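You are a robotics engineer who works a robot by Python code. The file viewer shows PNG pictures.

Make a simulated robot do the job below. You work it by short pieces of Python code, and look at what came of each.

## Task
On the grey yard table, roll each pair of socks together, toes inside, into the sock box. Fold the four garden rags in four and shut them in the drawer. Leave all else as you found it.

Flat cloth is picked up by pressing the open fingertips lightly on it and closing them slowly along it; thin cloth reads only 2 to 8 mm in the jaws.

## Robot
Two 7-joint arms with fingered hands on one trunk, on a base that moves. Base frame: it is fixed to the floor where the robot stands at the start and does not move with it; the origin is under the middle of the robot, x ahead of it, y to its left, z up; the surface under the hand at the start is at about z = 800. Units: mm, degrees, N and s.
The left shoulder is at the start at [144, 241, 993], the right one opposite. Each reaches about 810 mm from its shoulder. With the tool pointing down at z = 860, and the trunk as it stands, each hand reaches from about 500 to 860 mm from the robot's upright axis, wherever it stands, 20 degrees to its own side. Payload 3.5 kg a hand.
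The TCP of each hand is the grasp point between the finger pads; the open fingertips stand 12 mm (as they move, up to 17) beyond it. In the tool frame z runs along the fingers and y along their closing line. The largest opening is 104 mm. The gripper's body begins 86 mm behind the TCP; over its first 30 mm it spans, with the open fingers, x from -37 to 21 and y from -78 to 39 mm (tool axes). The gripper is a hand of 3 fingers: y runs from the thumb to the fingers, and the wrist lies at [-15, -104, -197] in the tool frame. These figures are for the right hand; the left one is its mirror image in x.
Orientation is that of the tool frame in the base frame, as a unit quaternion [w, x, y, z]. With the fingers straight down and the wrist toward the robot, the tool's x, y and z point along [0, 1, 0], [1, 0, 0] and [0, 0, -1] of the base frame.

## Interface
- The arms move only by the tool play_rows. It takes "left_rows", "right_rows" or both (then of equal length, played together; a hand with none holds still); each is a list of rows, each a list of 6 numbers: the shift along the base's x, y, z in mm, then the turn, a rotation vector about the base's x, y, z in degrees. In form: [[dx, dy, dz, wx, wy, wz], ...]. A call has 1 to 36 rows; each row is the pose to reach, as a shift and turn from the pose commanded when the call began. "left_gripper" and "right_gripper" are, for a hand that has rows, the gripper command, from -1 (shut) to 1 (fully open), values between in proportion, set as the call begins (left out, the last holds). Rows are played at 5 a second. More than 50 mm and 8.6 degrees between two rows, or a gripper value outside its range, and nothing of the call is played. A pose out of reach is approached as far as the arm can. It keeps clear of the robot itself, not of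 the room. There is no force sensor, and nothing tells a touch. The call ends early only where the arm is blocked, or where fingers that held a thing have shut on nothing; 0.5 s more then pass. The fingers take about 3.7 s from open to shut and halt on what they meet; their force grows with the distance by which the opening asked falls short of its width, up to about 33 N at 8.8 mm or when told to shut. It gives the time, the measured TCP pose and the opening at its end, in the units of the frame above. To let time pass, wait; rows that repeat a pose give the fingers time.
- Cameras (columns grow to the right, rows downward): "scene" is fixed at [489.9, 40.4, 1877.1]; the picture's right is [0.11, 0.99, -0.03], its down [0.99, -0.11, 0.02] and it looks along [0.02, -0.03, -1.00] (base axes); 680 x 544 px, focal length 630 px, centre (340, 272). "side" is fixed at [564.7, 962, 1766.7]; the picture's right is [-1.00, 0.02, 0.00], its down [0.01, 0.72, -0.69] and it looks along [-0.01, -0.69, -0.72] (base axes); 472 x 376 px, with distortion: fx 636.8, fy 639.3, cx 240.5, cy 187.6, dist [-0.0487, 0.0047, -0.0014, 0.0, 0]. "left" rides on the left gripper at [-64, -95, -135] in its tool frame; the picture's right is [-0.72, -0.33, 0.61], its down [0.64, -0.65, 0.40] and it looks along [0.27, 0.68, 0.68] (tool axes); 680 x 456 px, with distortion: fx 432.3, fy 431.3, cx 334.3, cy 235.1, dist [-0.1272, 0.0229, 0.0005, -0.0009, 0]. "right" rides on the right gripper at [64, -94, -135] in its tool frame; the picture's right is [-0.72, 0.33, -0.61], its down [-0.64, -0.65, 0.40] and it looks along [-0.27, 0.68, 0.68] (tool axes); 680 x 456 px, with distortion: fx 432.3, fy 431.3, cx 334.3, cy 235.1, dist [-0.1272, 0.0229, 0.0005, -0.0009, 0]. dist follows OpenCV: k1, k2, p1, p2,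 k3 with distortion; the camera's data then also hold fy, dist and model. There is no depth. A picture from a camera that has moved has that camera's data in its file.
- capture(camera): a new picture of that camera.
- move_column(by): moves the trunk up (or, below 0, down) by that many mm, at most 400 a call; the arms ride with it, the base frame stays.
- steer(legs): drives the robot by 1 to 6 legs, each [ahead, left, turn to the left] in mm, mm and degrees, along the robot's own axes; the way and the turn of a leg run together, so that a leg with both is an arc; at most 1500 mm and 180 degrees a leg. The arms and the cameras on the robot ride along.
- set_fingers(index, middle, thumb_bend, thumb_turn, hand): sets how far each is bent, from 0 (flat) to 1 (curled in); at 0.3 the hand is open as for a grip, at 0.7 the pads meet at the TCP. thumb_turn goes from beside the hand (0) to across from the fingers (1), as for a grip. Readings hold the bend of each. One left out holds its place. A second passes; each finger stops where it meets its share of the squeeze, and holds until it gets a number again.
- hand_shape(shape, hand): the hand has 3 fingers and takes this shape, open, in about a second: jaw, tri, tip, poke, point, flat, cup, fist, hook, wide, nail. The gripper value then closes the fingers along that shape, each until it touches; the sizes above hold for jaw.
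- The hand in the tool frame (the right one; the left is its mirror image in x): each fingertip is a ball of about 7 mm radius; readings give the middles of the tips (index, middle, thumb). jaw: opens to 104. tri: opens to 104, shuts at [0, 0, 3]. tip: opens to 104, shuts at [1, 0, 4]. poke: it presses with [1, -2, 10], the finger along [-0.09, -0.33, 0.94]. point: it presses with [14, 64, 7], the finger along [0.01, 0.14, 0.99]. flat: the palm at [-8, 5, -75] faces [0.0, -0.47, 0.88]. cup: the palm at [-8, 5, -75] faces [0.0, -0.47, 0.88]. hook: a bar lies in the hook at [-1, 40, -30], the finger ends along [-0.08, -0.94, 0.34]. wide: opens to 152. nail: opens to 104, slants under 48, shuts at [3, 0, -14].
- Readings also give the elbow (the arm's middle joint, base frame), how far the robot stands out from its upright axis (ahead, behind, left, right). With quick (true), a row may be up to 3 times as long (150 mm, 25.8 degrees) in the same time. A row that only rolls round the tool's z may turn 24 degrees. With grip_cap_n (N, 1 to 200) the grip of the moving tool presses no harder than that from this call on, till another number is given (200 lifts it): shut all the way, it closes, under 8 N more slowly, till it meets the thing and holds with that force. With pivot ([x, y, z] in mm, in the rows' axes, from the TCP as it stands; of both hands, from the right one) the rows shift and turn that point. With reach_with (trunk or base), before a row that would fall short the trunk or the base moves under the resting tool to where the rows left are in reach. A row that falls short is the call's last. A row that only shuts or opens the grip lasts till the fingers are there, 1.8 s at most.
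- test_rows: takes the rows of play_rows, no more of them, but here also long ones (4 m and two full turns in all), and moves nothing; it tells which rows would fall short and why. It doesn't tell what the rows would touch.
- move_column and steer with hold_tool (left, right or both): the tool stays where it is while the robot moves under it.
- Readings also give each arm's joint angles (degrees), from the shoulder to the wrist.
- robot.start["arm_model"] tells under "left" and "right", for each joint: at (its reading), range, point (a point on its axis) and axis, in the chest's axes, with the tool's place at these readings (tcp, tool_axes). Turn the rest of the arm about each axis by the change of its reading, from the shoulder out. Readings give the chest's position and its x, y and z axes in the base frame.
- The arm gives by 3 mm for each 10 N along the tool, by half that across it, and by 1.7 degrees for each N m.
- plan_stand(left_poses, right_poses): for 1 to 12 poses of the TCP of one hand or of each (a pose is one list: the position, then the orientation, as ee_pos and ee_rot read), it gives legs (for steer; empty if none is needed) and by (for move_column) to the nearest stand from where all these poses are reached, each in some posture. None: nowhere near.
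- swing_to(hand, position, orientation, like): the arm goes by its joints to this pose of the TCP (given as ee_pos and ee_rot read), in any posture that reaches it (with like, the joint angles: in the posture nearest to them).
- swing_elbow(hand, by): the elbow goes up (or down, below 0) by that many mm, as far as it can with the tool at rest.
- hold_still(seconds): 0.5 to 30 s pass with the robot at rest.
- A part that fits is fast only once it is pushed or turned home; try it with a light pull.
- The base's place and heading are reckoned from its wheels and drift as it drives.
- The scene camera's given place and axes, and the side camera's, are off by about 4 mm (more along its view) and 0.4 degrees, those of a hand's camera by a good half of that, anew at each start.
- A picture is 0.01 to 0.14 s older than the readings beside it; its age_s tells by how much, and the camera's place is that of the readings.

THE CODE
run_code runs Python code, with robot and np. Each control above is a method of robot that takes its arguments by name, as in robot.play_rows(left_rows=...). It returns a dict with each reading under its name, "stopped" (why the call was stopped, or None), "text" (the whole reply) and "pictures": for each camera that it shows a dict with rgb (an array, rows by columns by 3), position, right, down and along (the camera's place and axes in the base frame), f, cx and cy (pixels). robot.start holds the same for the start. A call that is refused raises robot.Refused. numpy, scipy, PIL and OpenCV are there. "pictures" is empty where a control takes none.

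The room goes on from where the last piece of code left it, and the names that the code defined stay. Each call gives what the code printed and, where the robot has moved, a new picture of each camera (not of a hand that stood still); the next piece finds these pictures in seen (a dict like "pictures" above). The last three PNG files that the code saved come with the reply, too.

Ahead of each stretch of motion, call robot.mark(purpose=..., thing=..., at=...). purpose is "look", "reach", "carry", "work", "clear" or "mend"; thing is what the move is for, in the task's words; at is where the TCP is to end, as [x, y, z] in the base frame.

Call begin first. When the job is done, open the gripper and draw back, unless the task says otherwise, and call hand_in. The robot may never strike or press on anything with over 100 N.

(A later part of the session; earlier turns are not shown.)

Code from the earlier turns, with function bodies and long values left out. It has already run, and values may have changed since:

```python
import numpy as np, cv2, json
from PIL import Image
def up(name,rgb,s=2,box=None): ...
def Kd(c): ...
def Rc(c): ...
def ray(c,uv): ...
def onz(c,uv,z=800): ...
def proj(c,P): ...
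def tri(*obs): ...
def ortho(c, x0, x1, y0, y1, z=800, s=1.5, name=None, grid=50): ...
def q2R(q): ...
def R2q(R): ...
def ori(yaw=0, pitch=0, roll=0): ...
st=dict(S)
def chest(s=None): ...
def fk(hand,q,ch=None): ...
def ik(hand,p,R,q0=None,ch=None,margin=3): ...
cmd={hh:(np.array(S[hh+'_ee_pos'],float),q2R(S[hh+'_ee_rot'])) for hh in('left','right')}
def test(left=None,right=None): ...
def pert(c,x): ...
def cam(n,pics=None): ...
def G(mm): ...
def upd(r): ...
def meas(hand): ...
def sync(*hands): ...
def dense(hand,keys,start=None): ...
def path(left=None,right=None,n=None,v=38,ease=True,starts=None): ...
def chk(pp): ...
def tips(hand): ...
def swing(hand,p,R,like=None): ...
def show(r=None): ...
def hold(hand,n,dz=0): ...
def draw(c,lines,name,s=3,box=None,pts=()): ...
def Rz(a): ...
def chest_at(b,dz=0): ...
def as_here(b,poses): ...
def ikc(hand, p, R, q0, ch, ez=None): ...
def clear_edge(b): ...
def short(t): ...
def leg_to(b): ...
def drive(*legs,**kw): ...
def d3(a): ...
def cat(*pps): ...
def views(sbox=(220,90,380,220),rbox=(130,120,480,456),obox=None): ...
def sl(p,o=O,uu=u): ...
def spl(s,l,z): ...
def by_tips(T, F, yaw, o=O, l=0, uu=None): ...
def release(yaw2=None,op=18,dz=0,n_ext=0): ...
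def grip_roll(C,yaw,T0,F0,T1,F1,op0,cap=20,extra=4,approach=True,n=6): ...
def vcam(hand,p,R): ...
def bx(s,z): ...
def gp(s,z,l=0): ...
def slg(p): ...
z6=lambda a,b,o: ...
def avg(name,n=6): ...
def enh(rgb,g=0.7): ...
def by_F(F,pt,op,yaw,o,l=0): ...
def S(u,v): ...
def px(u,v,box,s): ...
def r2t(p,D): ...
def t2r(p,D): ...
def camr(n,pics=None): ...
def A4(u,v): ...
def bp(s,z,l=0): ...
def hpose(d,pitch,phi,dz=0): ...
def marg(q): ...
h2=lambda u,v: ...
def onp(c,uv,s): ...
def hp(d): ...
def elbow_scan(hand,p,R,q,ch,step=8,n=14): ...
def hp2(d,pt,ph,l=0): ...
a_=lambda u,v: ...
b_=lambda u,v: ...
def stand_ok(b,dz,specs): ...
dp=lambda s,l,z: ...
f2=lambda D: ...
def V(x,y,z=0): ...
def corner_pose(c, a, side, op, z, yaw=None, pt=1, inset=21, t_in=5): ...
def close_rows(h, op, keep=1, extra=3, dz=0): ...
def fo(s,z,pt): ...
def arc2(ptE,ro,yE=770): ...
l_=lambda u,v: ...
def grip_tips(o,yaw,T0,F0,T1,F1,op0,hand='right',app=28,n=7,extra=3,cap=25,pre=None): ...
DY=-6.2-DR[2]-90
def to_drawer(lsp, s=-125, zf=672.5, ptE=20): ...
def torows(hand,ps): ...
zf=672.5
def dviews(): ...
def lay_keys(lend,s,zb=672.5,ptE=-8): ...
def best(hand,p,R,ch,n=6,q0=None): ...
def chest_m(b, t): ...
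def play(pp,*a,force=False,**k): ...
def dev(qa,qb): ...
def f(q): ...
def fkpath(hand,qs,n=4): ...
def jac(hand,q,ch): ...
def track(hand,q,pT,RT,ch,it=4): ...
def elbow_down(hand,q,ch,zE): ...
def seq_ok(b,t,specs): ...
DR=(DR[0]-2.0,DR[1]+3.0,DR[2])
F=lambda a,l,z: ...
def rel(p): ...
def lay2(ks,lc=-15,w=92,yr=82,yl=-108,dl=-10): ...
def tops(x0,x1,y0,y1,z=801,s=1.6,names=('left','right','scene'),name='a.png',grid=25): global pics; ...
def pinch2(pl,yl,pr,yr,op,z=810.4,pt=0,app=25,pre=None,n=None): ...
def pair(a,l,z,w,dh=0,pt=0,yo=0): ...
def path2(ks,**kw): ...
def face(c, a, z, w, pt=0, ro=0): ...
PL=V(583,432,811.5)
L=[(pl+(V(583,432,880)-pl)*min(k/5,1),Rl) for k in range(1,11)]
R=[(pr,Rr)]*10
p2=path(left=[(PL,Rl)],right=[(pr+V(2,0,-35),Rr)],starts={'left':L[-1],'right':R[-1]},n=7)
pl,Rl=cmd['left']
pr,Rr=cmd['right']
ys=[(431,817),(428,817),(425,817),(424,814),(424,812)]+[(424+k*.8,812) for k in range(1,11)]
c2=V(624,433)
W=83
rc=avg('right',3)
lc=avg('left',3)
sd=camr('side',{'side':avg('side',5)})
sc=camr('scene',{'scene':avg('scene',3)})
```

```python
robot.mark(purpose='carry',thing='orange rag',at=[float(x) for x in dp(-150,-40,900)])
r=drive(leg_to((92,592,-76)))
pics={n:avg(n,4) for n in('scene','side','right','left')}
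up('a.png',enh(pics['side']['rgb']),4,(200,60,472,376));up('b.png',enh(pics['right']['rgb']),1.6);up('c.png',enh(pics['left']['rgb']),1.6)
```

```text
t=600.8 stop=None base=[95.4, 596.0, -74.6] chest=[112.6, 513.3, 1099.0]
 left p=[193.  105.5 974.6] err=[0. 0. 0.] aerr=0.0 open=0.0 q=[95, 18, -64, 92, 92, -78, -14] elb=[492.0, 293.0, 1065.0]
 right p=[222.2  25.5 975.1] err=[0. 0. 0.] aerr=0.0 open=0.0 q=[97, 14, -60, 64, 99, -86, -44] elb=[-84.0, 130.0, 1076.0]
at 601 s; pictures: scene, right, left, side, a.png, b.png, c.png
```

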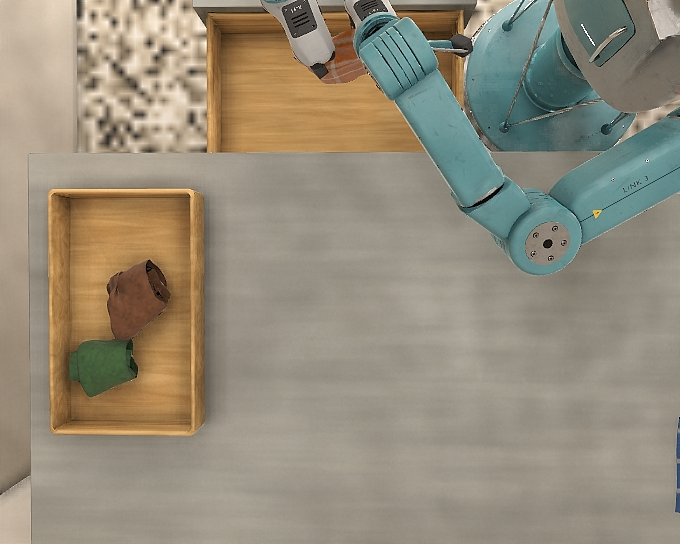

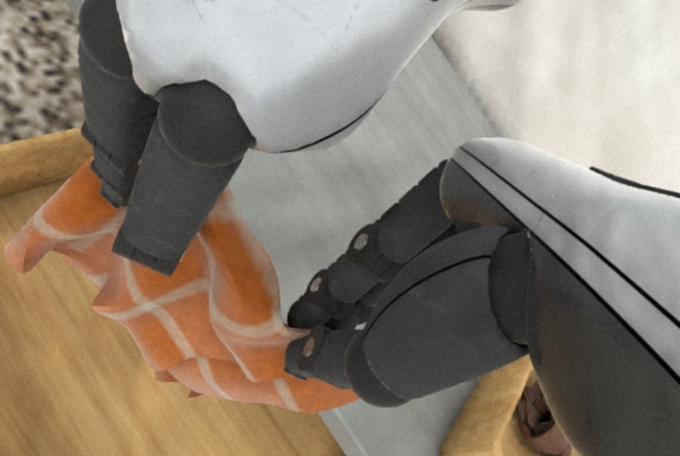

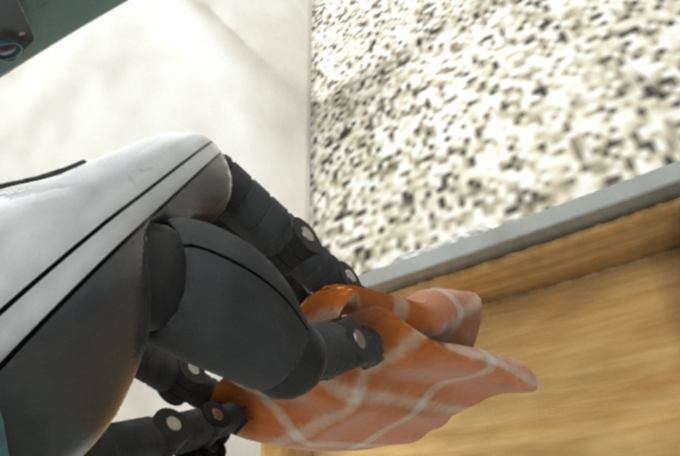

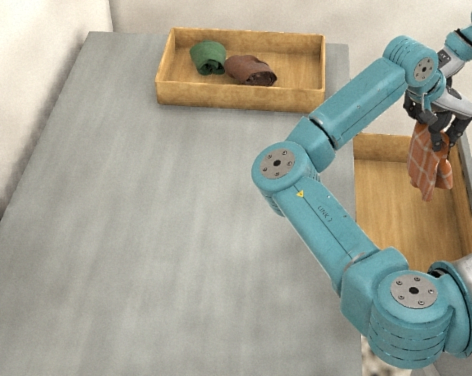

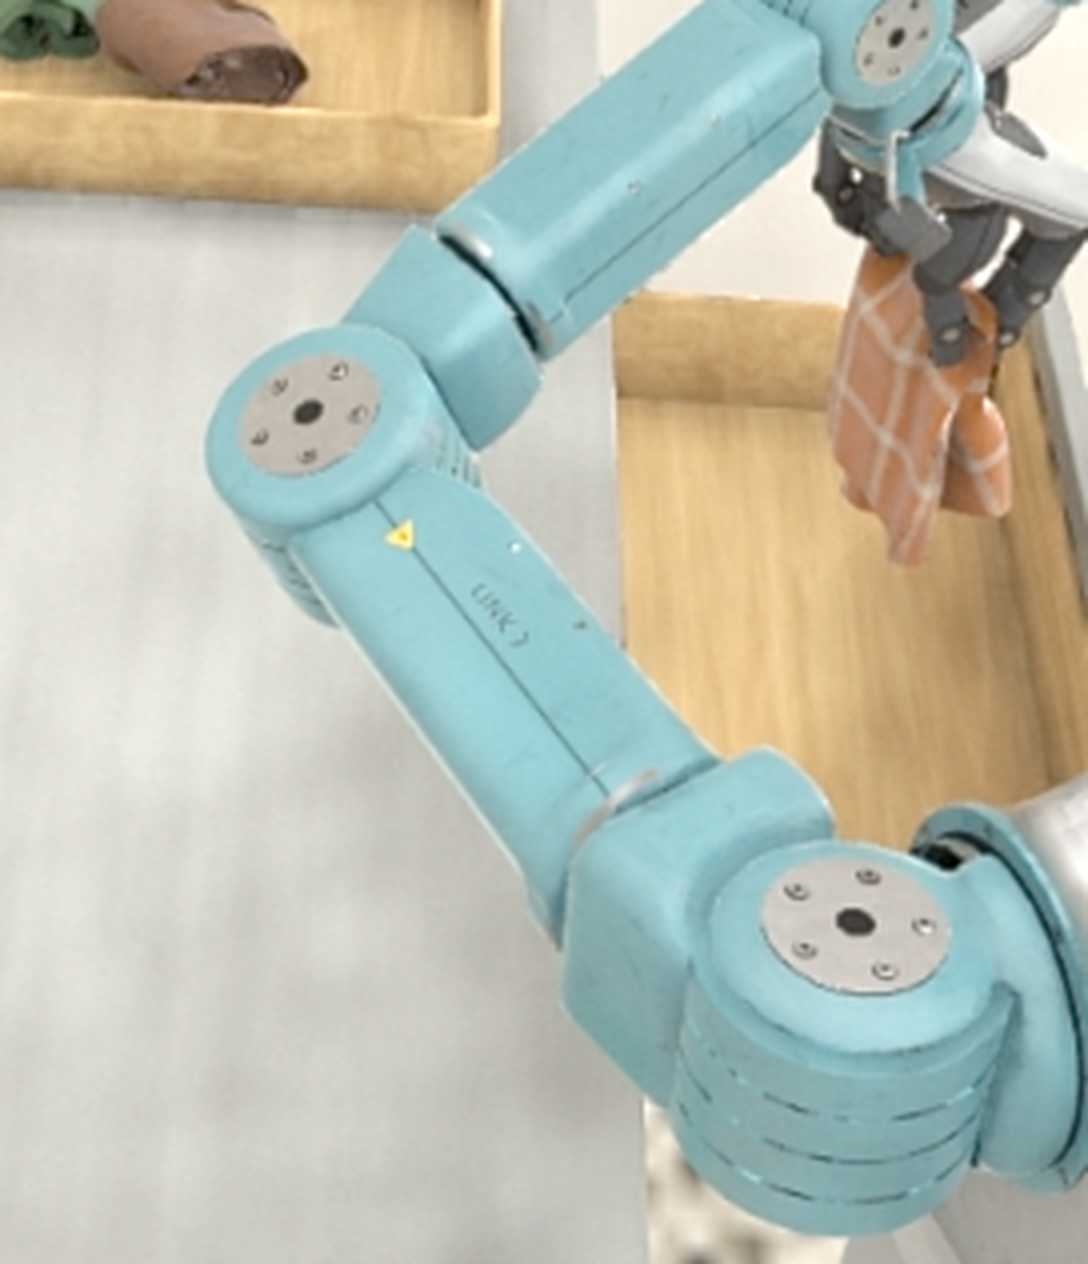

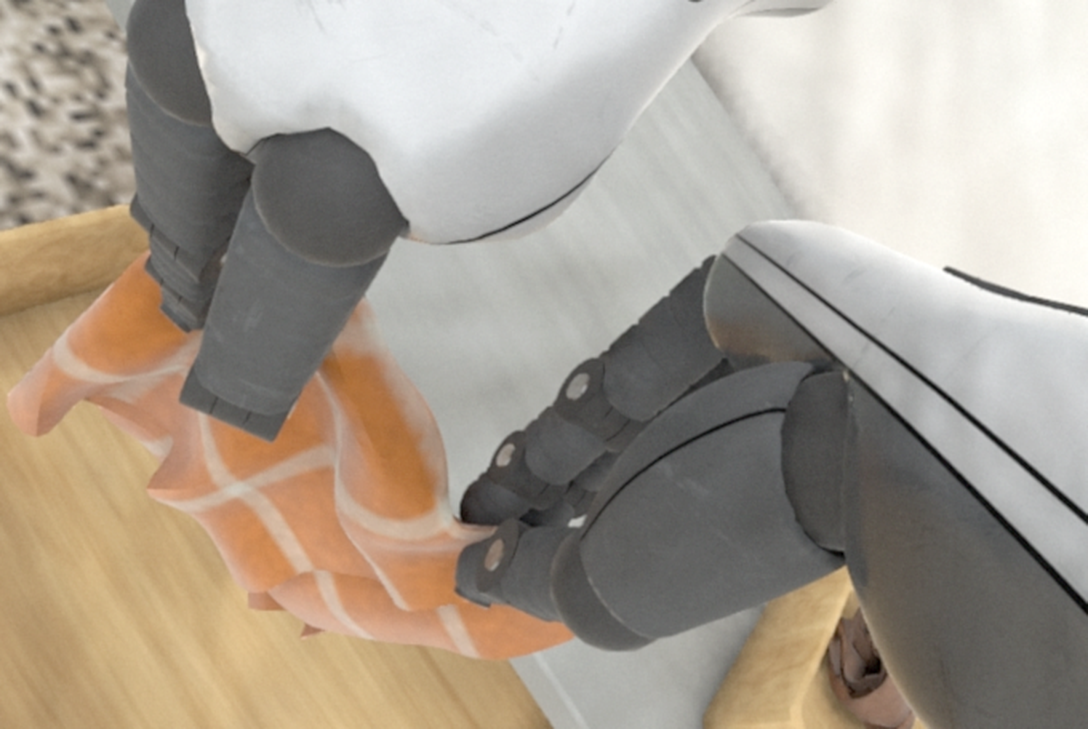

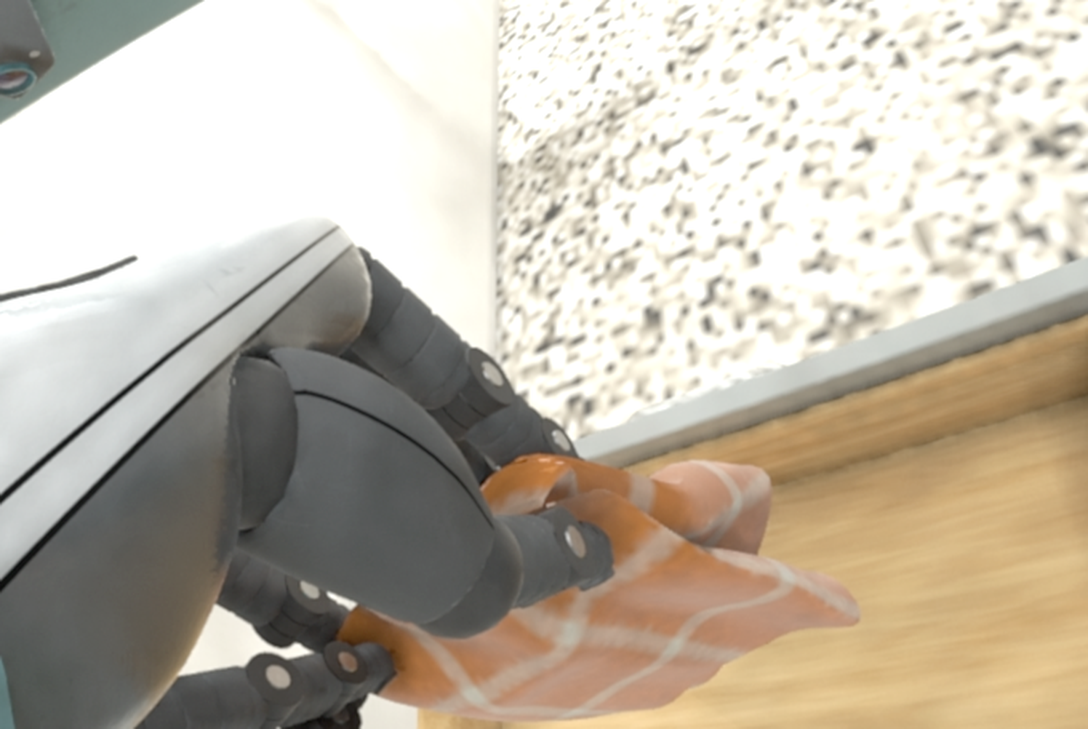

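```python
def overlay(pics,name='a.png'):
    out=[]
    segs=[[dp(0,l,800) for l in np.linspace(-400,400,40)],[dp(-247,l,zf) for l in np.linspace(-218,218,40)],[dp(s,218,752) for s in np.linspace(-247,0,30)],[dp(s,-218,752) for s in np.linspace(-247,0,30)],[dp(s,218,zf) for s in np.linspace(-247,0,30)],[dp(s,-218,zf) for s in np.linspace(-247,0,30)],[dp(-247,l,752) for l in np.linspace(-218,218,40)]]
    for n in('left','right'):
        c=pics[n];A=np.array(Image.fromarray(enh(c['rgb'])).resize((1020,684),Image.LANCZOS))
        for sg in segs:
            for P in sg:
                q=(P-np.array(c['position']))@Rc(c).T
                if q[2]>20 and (q[0]**2+q[1]**2)/q[2]**2<1.3:
                    u,v=proj(c,P).ravel()[:2];cv2.circle(A,(int((u+.5)*1.5),int((v+.5)*1.5)),2,(255,0,0),-1)
        out.append(A)
    Image.fromarray(np.hstack(out)).save(name)
def tipview(pics,name='b.png',s=8,r=45):
    out=[]
    for n in('side','scene'):
        c=camr(n,pics);T=np.r_[tips('left'),tips('right')];uv=np.array([proj(c,t).ravel()[:2] for t in T]);m=uv.mean(0).round().astype(int);box=(m[0]-r,m[1]-r,m[0]+r,m[1]+r);print(n,box)
        A=np.array(Image.fromarray(enh(c['rgb'])).crop(box).resize((2*r*s,2*r*s),Image.LANCZOS))
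        for u,v in uv: cv2.circle(A,(int((u+.5-box[0])*s),int((v+.5-box[1])*s)),4,(255,0,0),-1)
        out.append(A)
    Image.fromarray(np.hstack(out)).save(name)
overlay(pics);tipview(pics)
```

```text
side (np.int64(382), np.int64(89), np.int64(472), np.int64(179))
scene (np.int64(299), np.int64(5), np.int64(389), np.int64(95))
at 601 s; pictures: b.png
```

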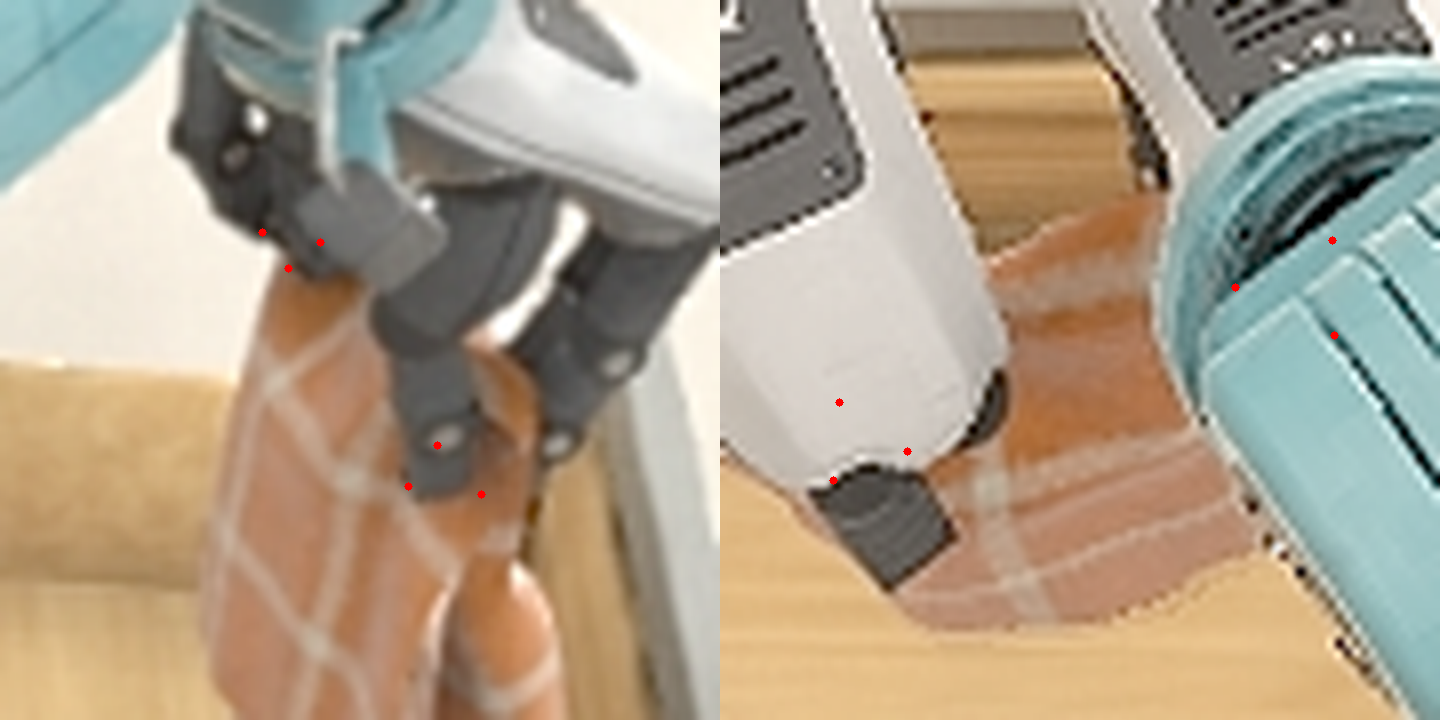

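```python
overlay(pics,'ov.png')
```

```text
at 601 s; pictures: none, as the robot has not moved
```

View /ov.png

```text
The path /ov.png does not exist. Please provide a valid path.
```

```python
import os;print(os.getcwd(),os.listdir('.')[:20])
im=Image.open('ov.png');print(im.size);im.crop((0,0,1020,684)).save('a.png');im.crop((1020,0,2040,684)).save('b.png')
```

```text
/workdir/runs/start0 ['now.json', '.link', '.new', 'a.png', '.mark', 'c.png', '.shown', 'd.png', 'printed.txt', 'pics', 'ov.png', 'b.png']
(2040, 684)
at 601 s; pictures: a.png, b.png
```

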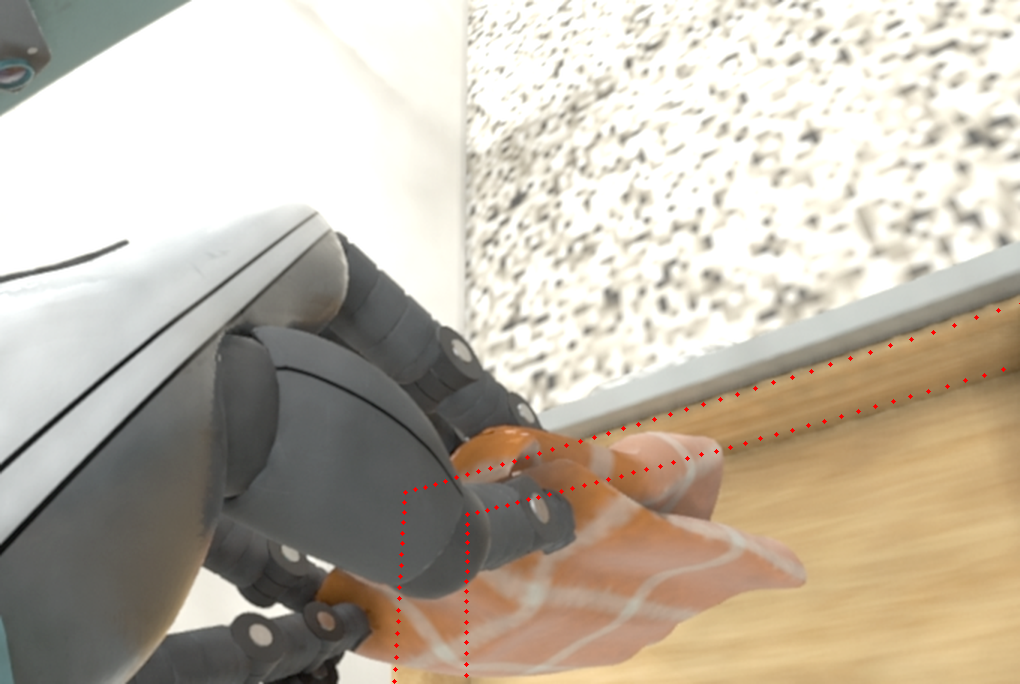

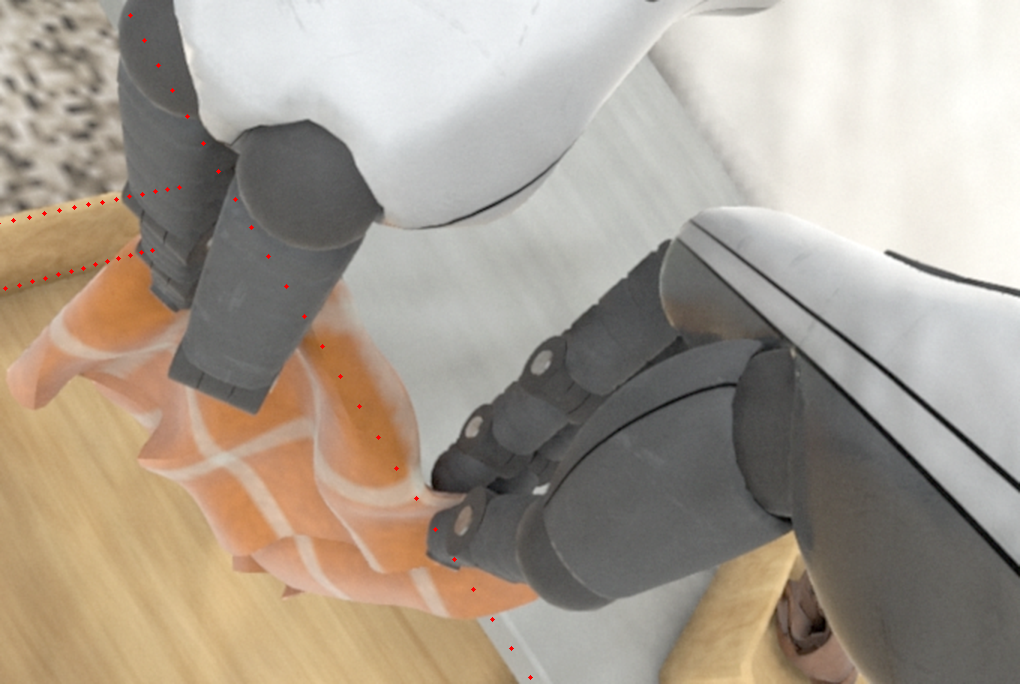

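```python
DR=(DR[0]-4.5,DR[1],DR[2])
def faced(s,l,z,w,ptL=0,ptR=0,da=0):
    c=dp(s,l,z);u=d3(DY+da);return (c-u*w/2,ori(DY+da-90,ptL)),(c+u*w/2,ori(DY+da+90,ptR))
W=84
for lc_ in(-60,-45,-30):
    ks=[faced(-185,lc_+15,890,W,0,0,6),faced(-205,lc_,802,W,0,-6),faced(-190,lc_,766,W,0,-10),faced(-150,lc_,728,W,-2,-12),faced(-95,lc_,698,W,-5,-10)]
    pp=path2(ks,v=22)
    if chk(pp): break
print(lc_,len(pp['left']))
robot.mark(purpose='carry',thing='orange rag',at=[float(x) for x in dp(-95,lc_,698)])
r=play(pp)
dviews()
```

```text
left hand would fall short: row 19, 20 (row 19: the arm is stretched; short by 15.0 mm and 1.0 degrees; the last pose is in reach with the trunk moved by -150.0 mm; with reach_with the robot looks for a place from which the rows are in reach)
right hand would fall short: row 19, 20 (row 19: the arm is stretched; short by 13.0 mm and 0.0 degrees; the last pose is in reach with the trunk moved by -100.0 mm; with reach_with the robot looks for a place from which the rows are in reach)
left fingertips at the last pose, as now bent (base frame): [[227.0, 32.0, 694.0], [226.0, 13.0, 693.0], [241.0, 25.0, 696.0]]
right fingertips at the last pose, as now bent (base frame): [[221.0, -51.0, 695.0], [220.0, -65.0, 694.0], [208.0, -58.0, 697.0]]
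-45 20
t=606.0 stop=None base=[95.4, 595.9, -74.6] chest=[112.4, 513.2, 1099.0]
 left p=[229.6  40.8 697.6] err=[-0.1  0.1 -0.4] aerr=0.2 open=0.0 q=[81, -3, -83, 31, 105, -69, -85] elb=[381.0, 278.0, 984.0]
 right p=[222.8 -42.7 698.4] err=[-0.5  0.4  0.4] aerr=0.2 open=0.0 q=[81, -6, -66, 16, 82, -60, -58] elb=[15.0, 176.0, 994.0]
at 606 s; pictures: scene, right, left, side, a.png, b.png, c.png
```

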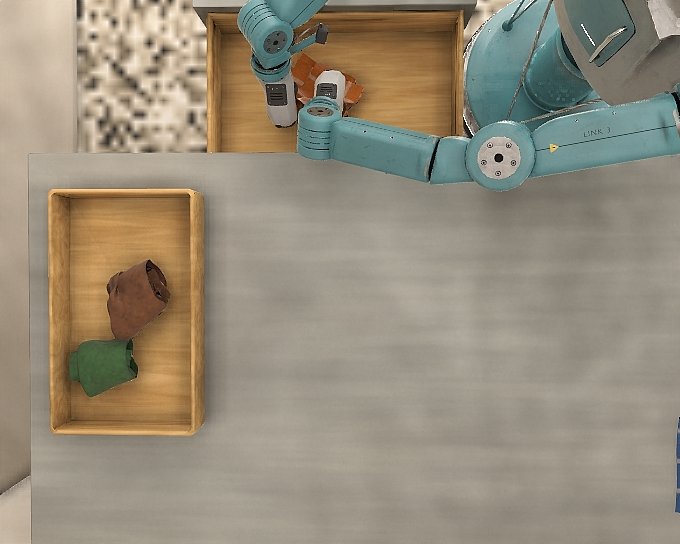

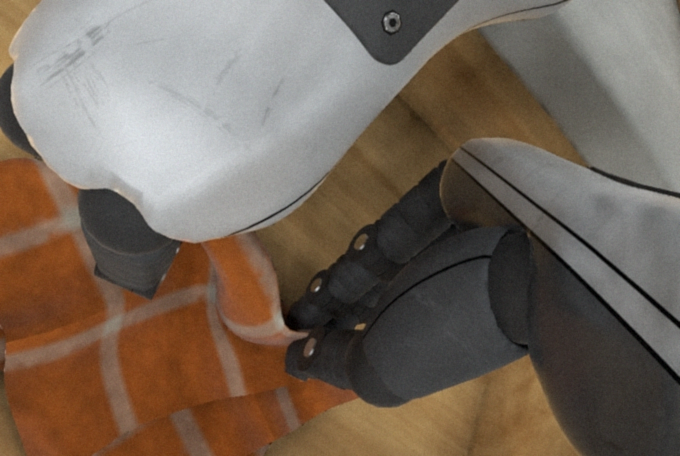

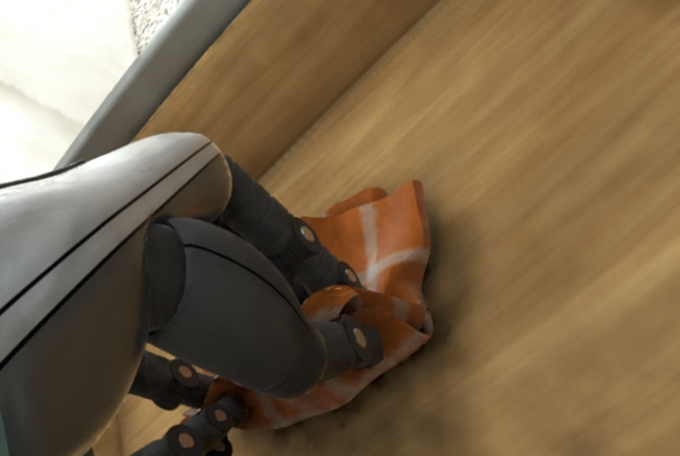

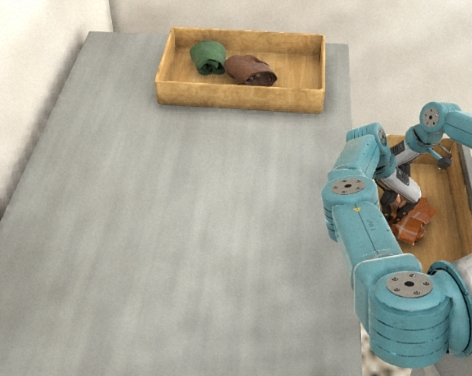

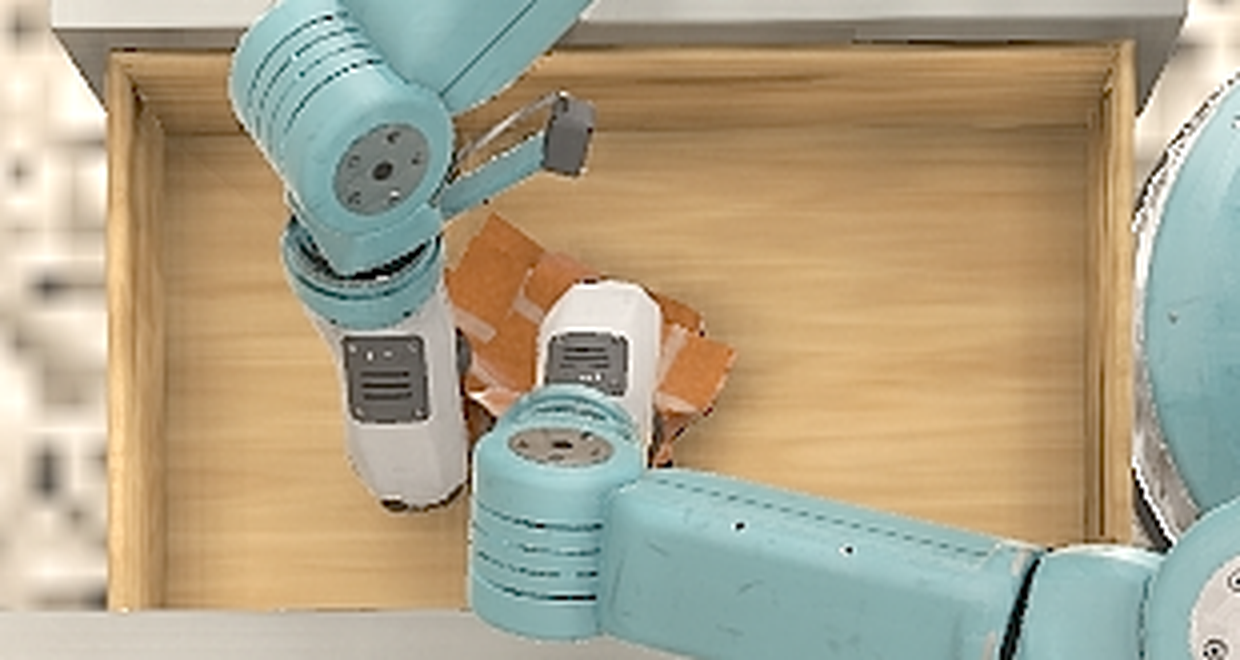

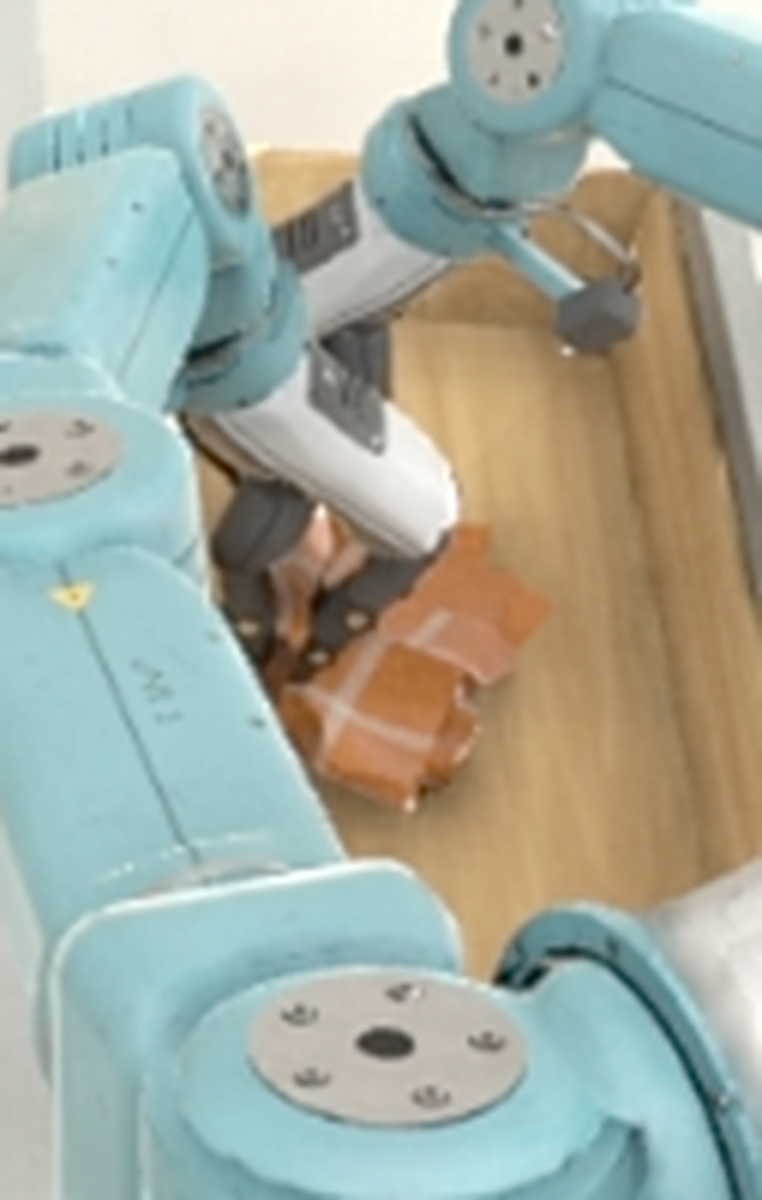

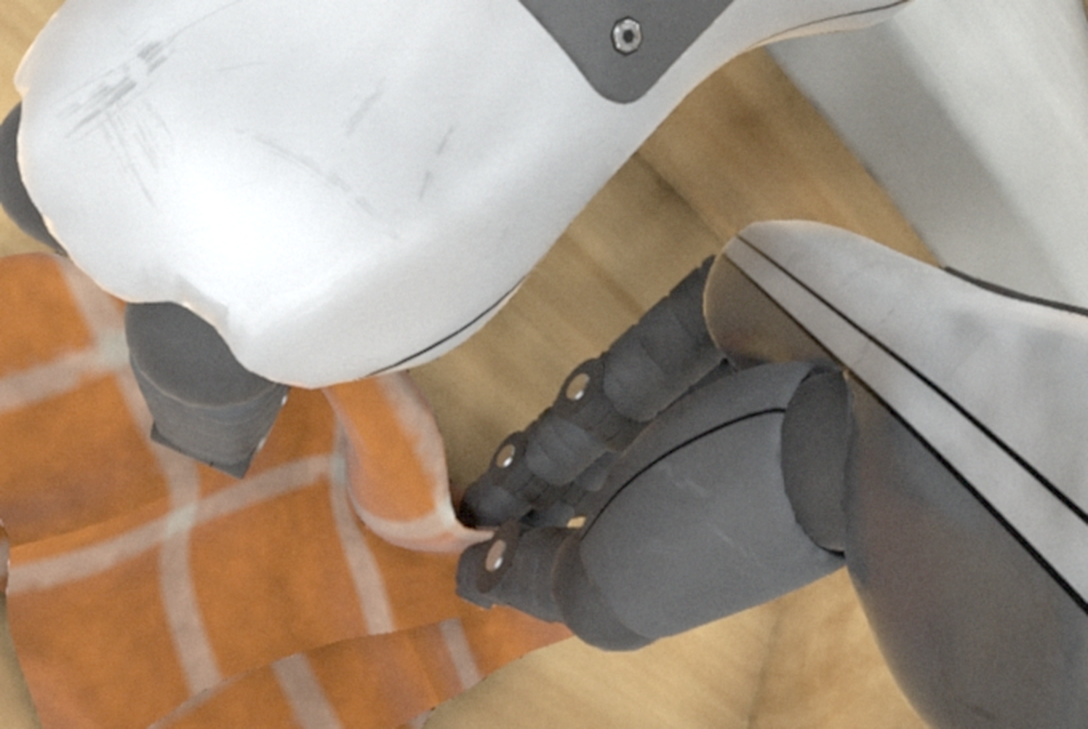

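```python
k0=[faced(-95+a,lc_,z,W,-5,-10) for a,z in((0,698),(0,697),(0,697),(0,698),(0,702))]
p1={'left':[k[0] for k in k0],'right':[k[1] for k in k0]}
k1=faced(-100,lc_,770,W+6,-5,-8)
p2=path(left=[k1[0],(dp(-30,90,890),ori(DY-70,0))],right=[k1[1],(dp(-255,-20,880),ori(DY+70,-5))],starts={'left':k0[-1][0],'right':k0[-1][1]})
robot.mark(purpose='clear',thing='orange rag',at=[float(x) for x in dp(-140,30,885)])
r=play(cat(p1,p2),lg=26,rg=26)
tops(80,310,-110,130,z=zf+8,s=2.5,names=('left','right','scene'),grid=25)
up('b.png',enh(pics['right']['rgb']),1.6);up('c.png',enh(pics['left']['rgb']),1.6)
```

```text
t=610.1 stop=None base=[95.4, 596.0, -74.6] chest=[112.3, 513.1, 1098.8]
 left p=[301.  128.8 890. ] err=[-0.7  0.4  0. ] aerr=0.3 open=27.7 q=[96, 39, -82, 100, 105, -63, -34] elb=[579.0, 362.0, 1068.0]
 right p=[ 68.2  36.  880. ] err=[-0.7 -0.   0. ] aerr=0.2 open=26.3 q=[78, 48, -59, 109, 76, -74, 4] elb=[-261.0, 177.0, 1016.0]
at 610 s; pictures: scene, right, left, side, a.png, b.png, c.png
```

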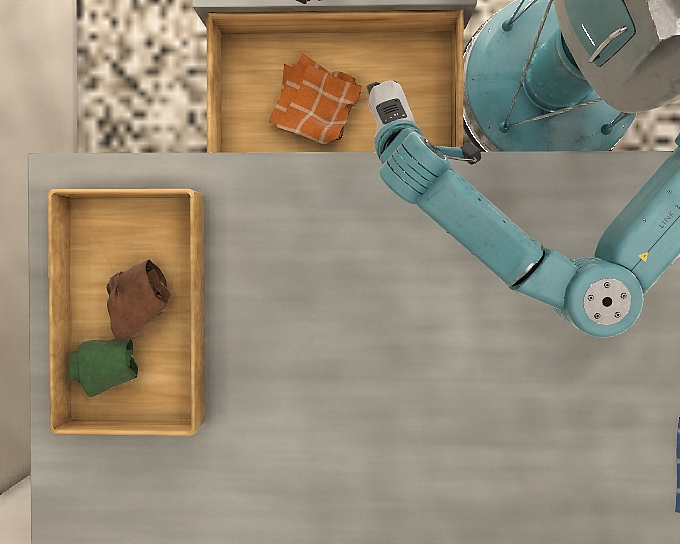

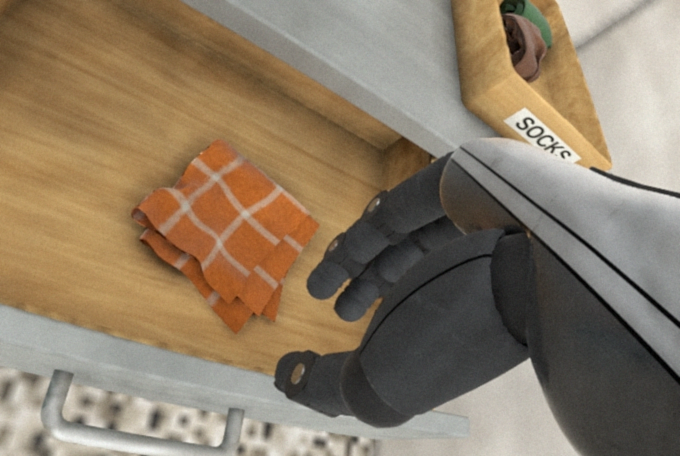

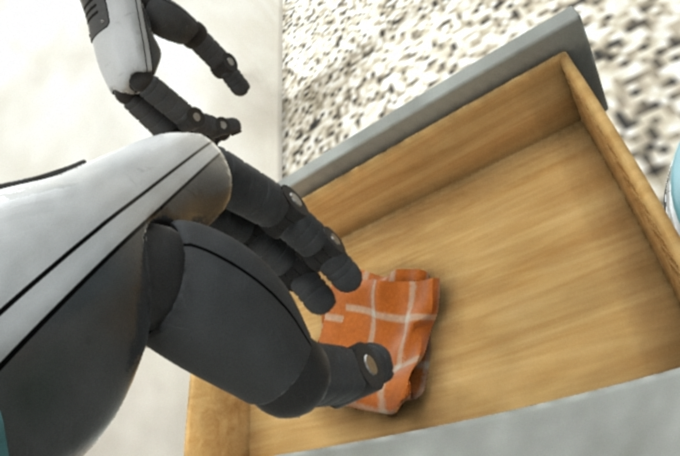

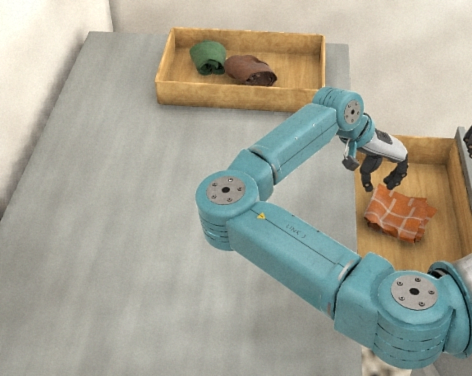

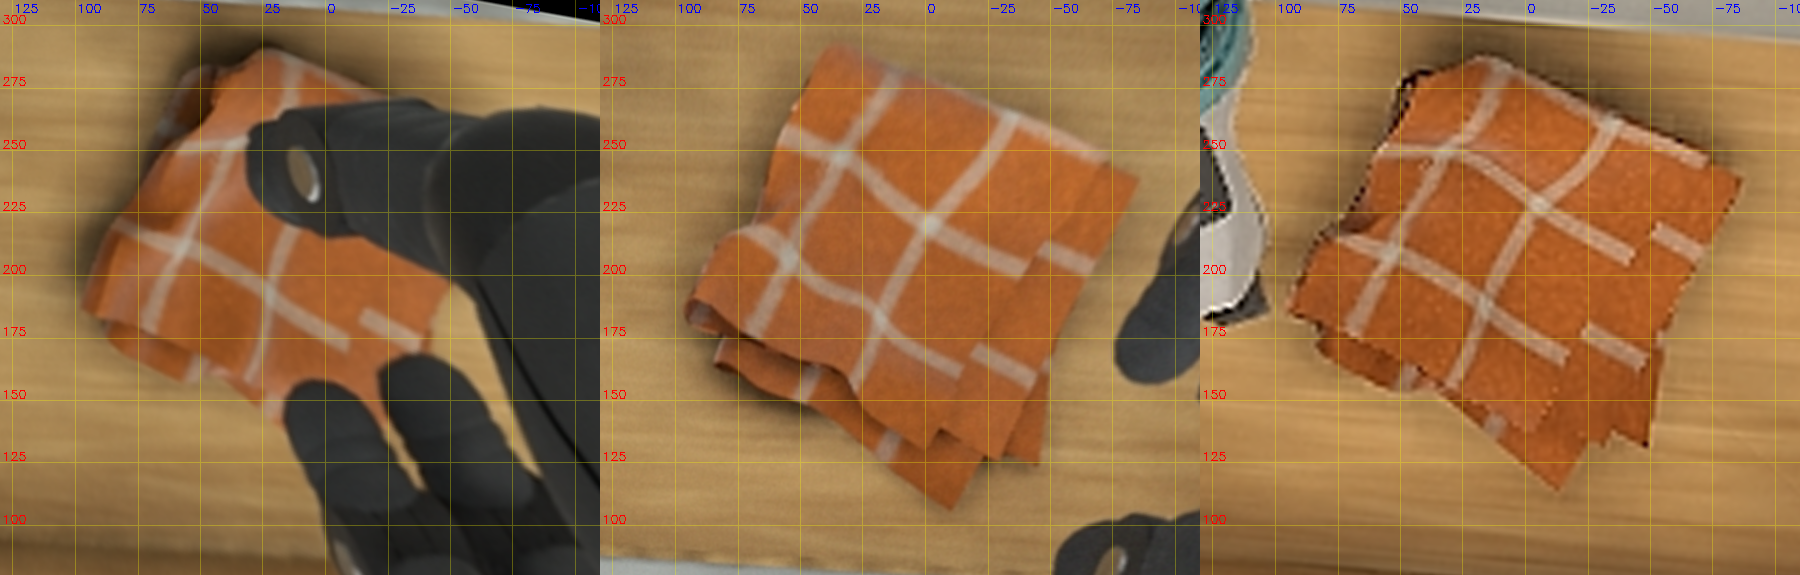

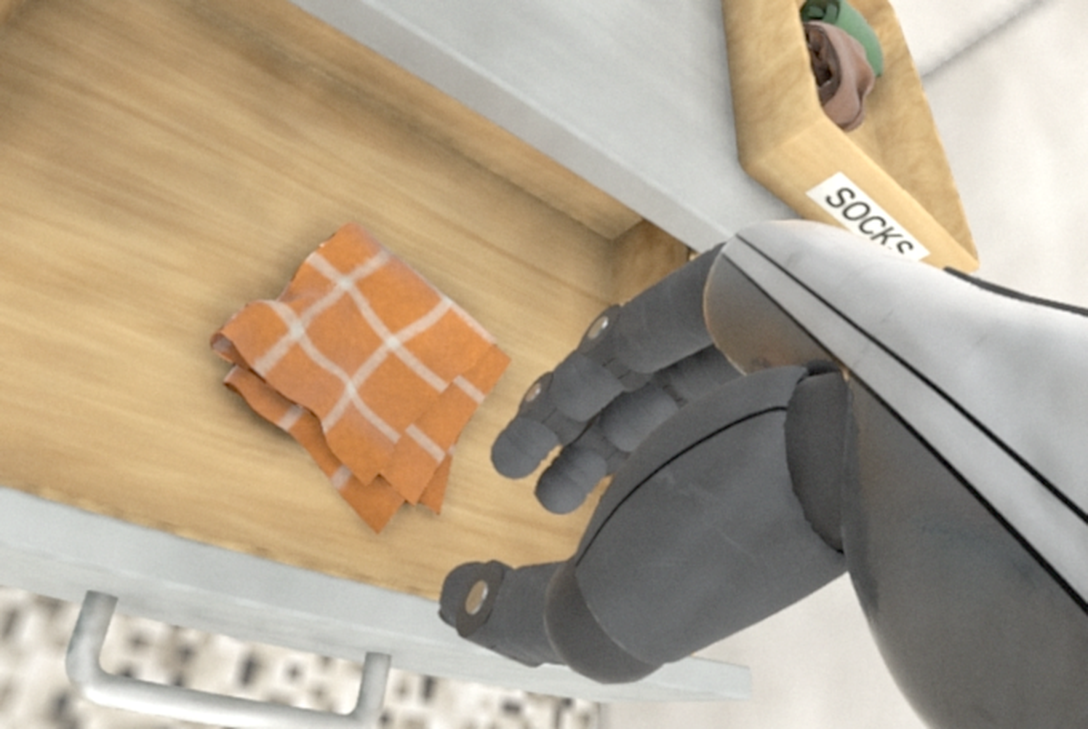

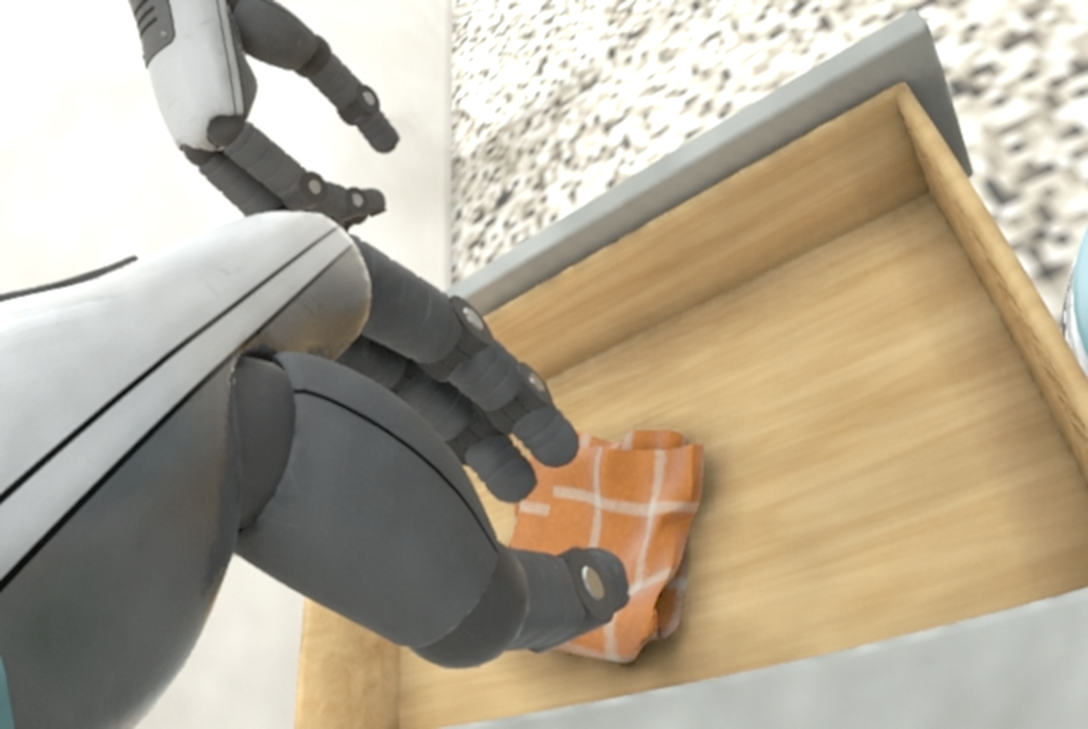

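```python
for t in(.5,.3,.15):
    b=(105,805,-8);h=b[2]
    print(t,seq_ok(b,t,[('right',[(V(800,600,900),-8,0),(V(837,600,811),-8,0),(F(640,-140,965),-8,0),(F(505,-140,824),-4,8),(F(610,-25,811),82,0)]),('left',[(V(835,845,900),-8,0),(V(870,840,811),-8,0),(F(640,100,965),-8,0),(F(505,100,824),-12,8),(F(525,-25,811),-98,0)])]))
robot.mark(purpose='reach',thing='blue rag',at=[853.,720.,900.])
r=drive(leg_to((105,805,-8)))
```

```text
0.5 [[39, 29, 16, 13, 38], [40, 35, 12, 16, 43]]
0.3 [[35, 34, 26, 8, 42], [35, 41, 17, 11, 45]]
0.15 [[32, 36, 22, 5, 44], [34, 44, 18, 8, 46]]
t=613.6 stop=None base=[105.8, 801.4, -8.8] chest=[186.3, 787.6, 1098.9]
 left p=[614.4 803.3 890. ] err=[0. 0. 0.] aerr=0.0 open=27.7 q=[96, 39, -82, 99, 105, -63, -34] elb=[515.0, 1151.0, 1068.0]
 right p=[604.5 553.4 880.3] err=[0. 0. 0.] aerr=0.0 open=26.3 q=[78, 48, -60, 109, 76, -74, 4] elb=[342.0, 310.0, 1016.0]
at 614 s; pictures: scene, right, left, side
```

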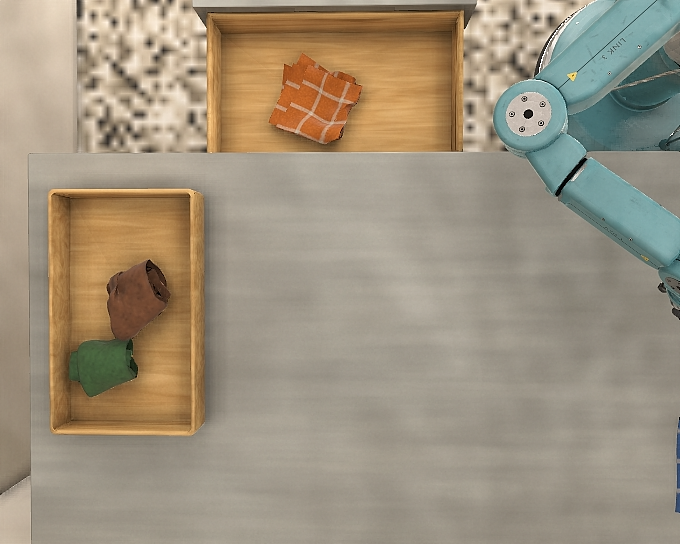

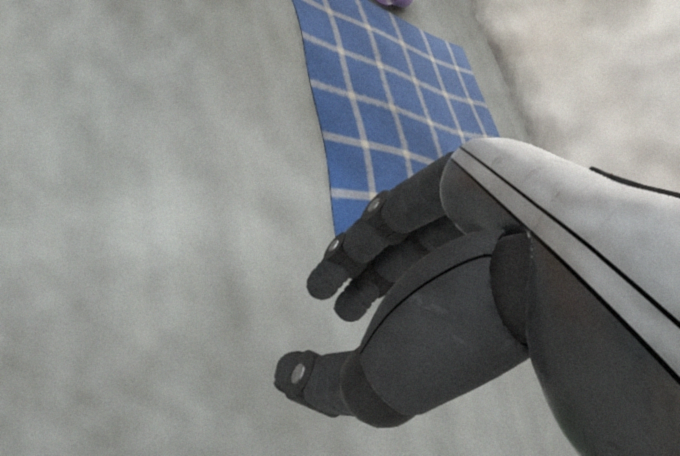

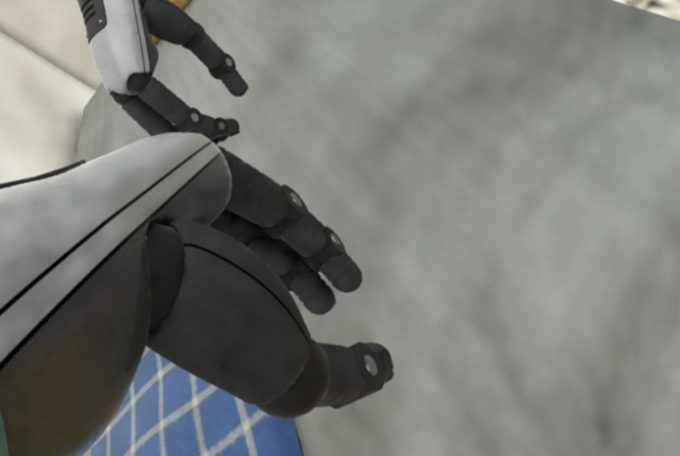

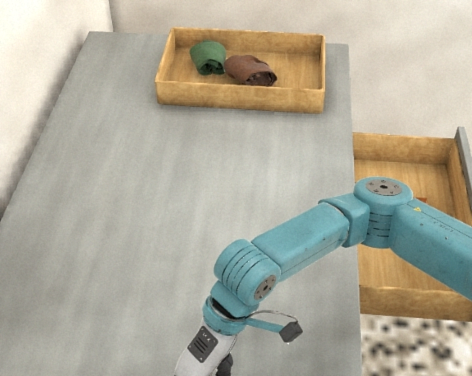

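```python
b=st['robot x, y, heading'];h=b[2]
robot.mark(purpose='reach',thing='blue rag',at=[835.,720.,885.])
r=play(path(left=[(V(845,862,885),ori(-20,0))],right=[(V(808,580,885),ori(4,0))]),lg=40,rg=40)
tops(660,1060,520,920,grid=50,s=2,names=('left','right'));up('b.png',enh(pics['right']['rgb']),1.6);up('c.png',enh(pics['left']['rgb']),1.6)
```

```text
t=617.2 stop=None base=[105.8, 801.5, -8.8] chest=[186.1, 787.6, 1099.4]
 left p=[844.4 862.  884.6] err=[-0.6  0.  -0.4] aerr=0.3 open=40.3 q=[102, 27, -90, 64, 71, -56, 31] elb=[537.0, 1090.0, 1089.0]
 right p=[807.7 579.6 885. ] err=[-0.3 -0.4  0. ] aerr=0.2 open=38.9 q=[89, 15, -63, 58, 50, -68, 25] elb=[450.0, 450.0, 1036.0]
at 617 s; pictures: scene, right, left, side, a.png, b.png, c.png
```

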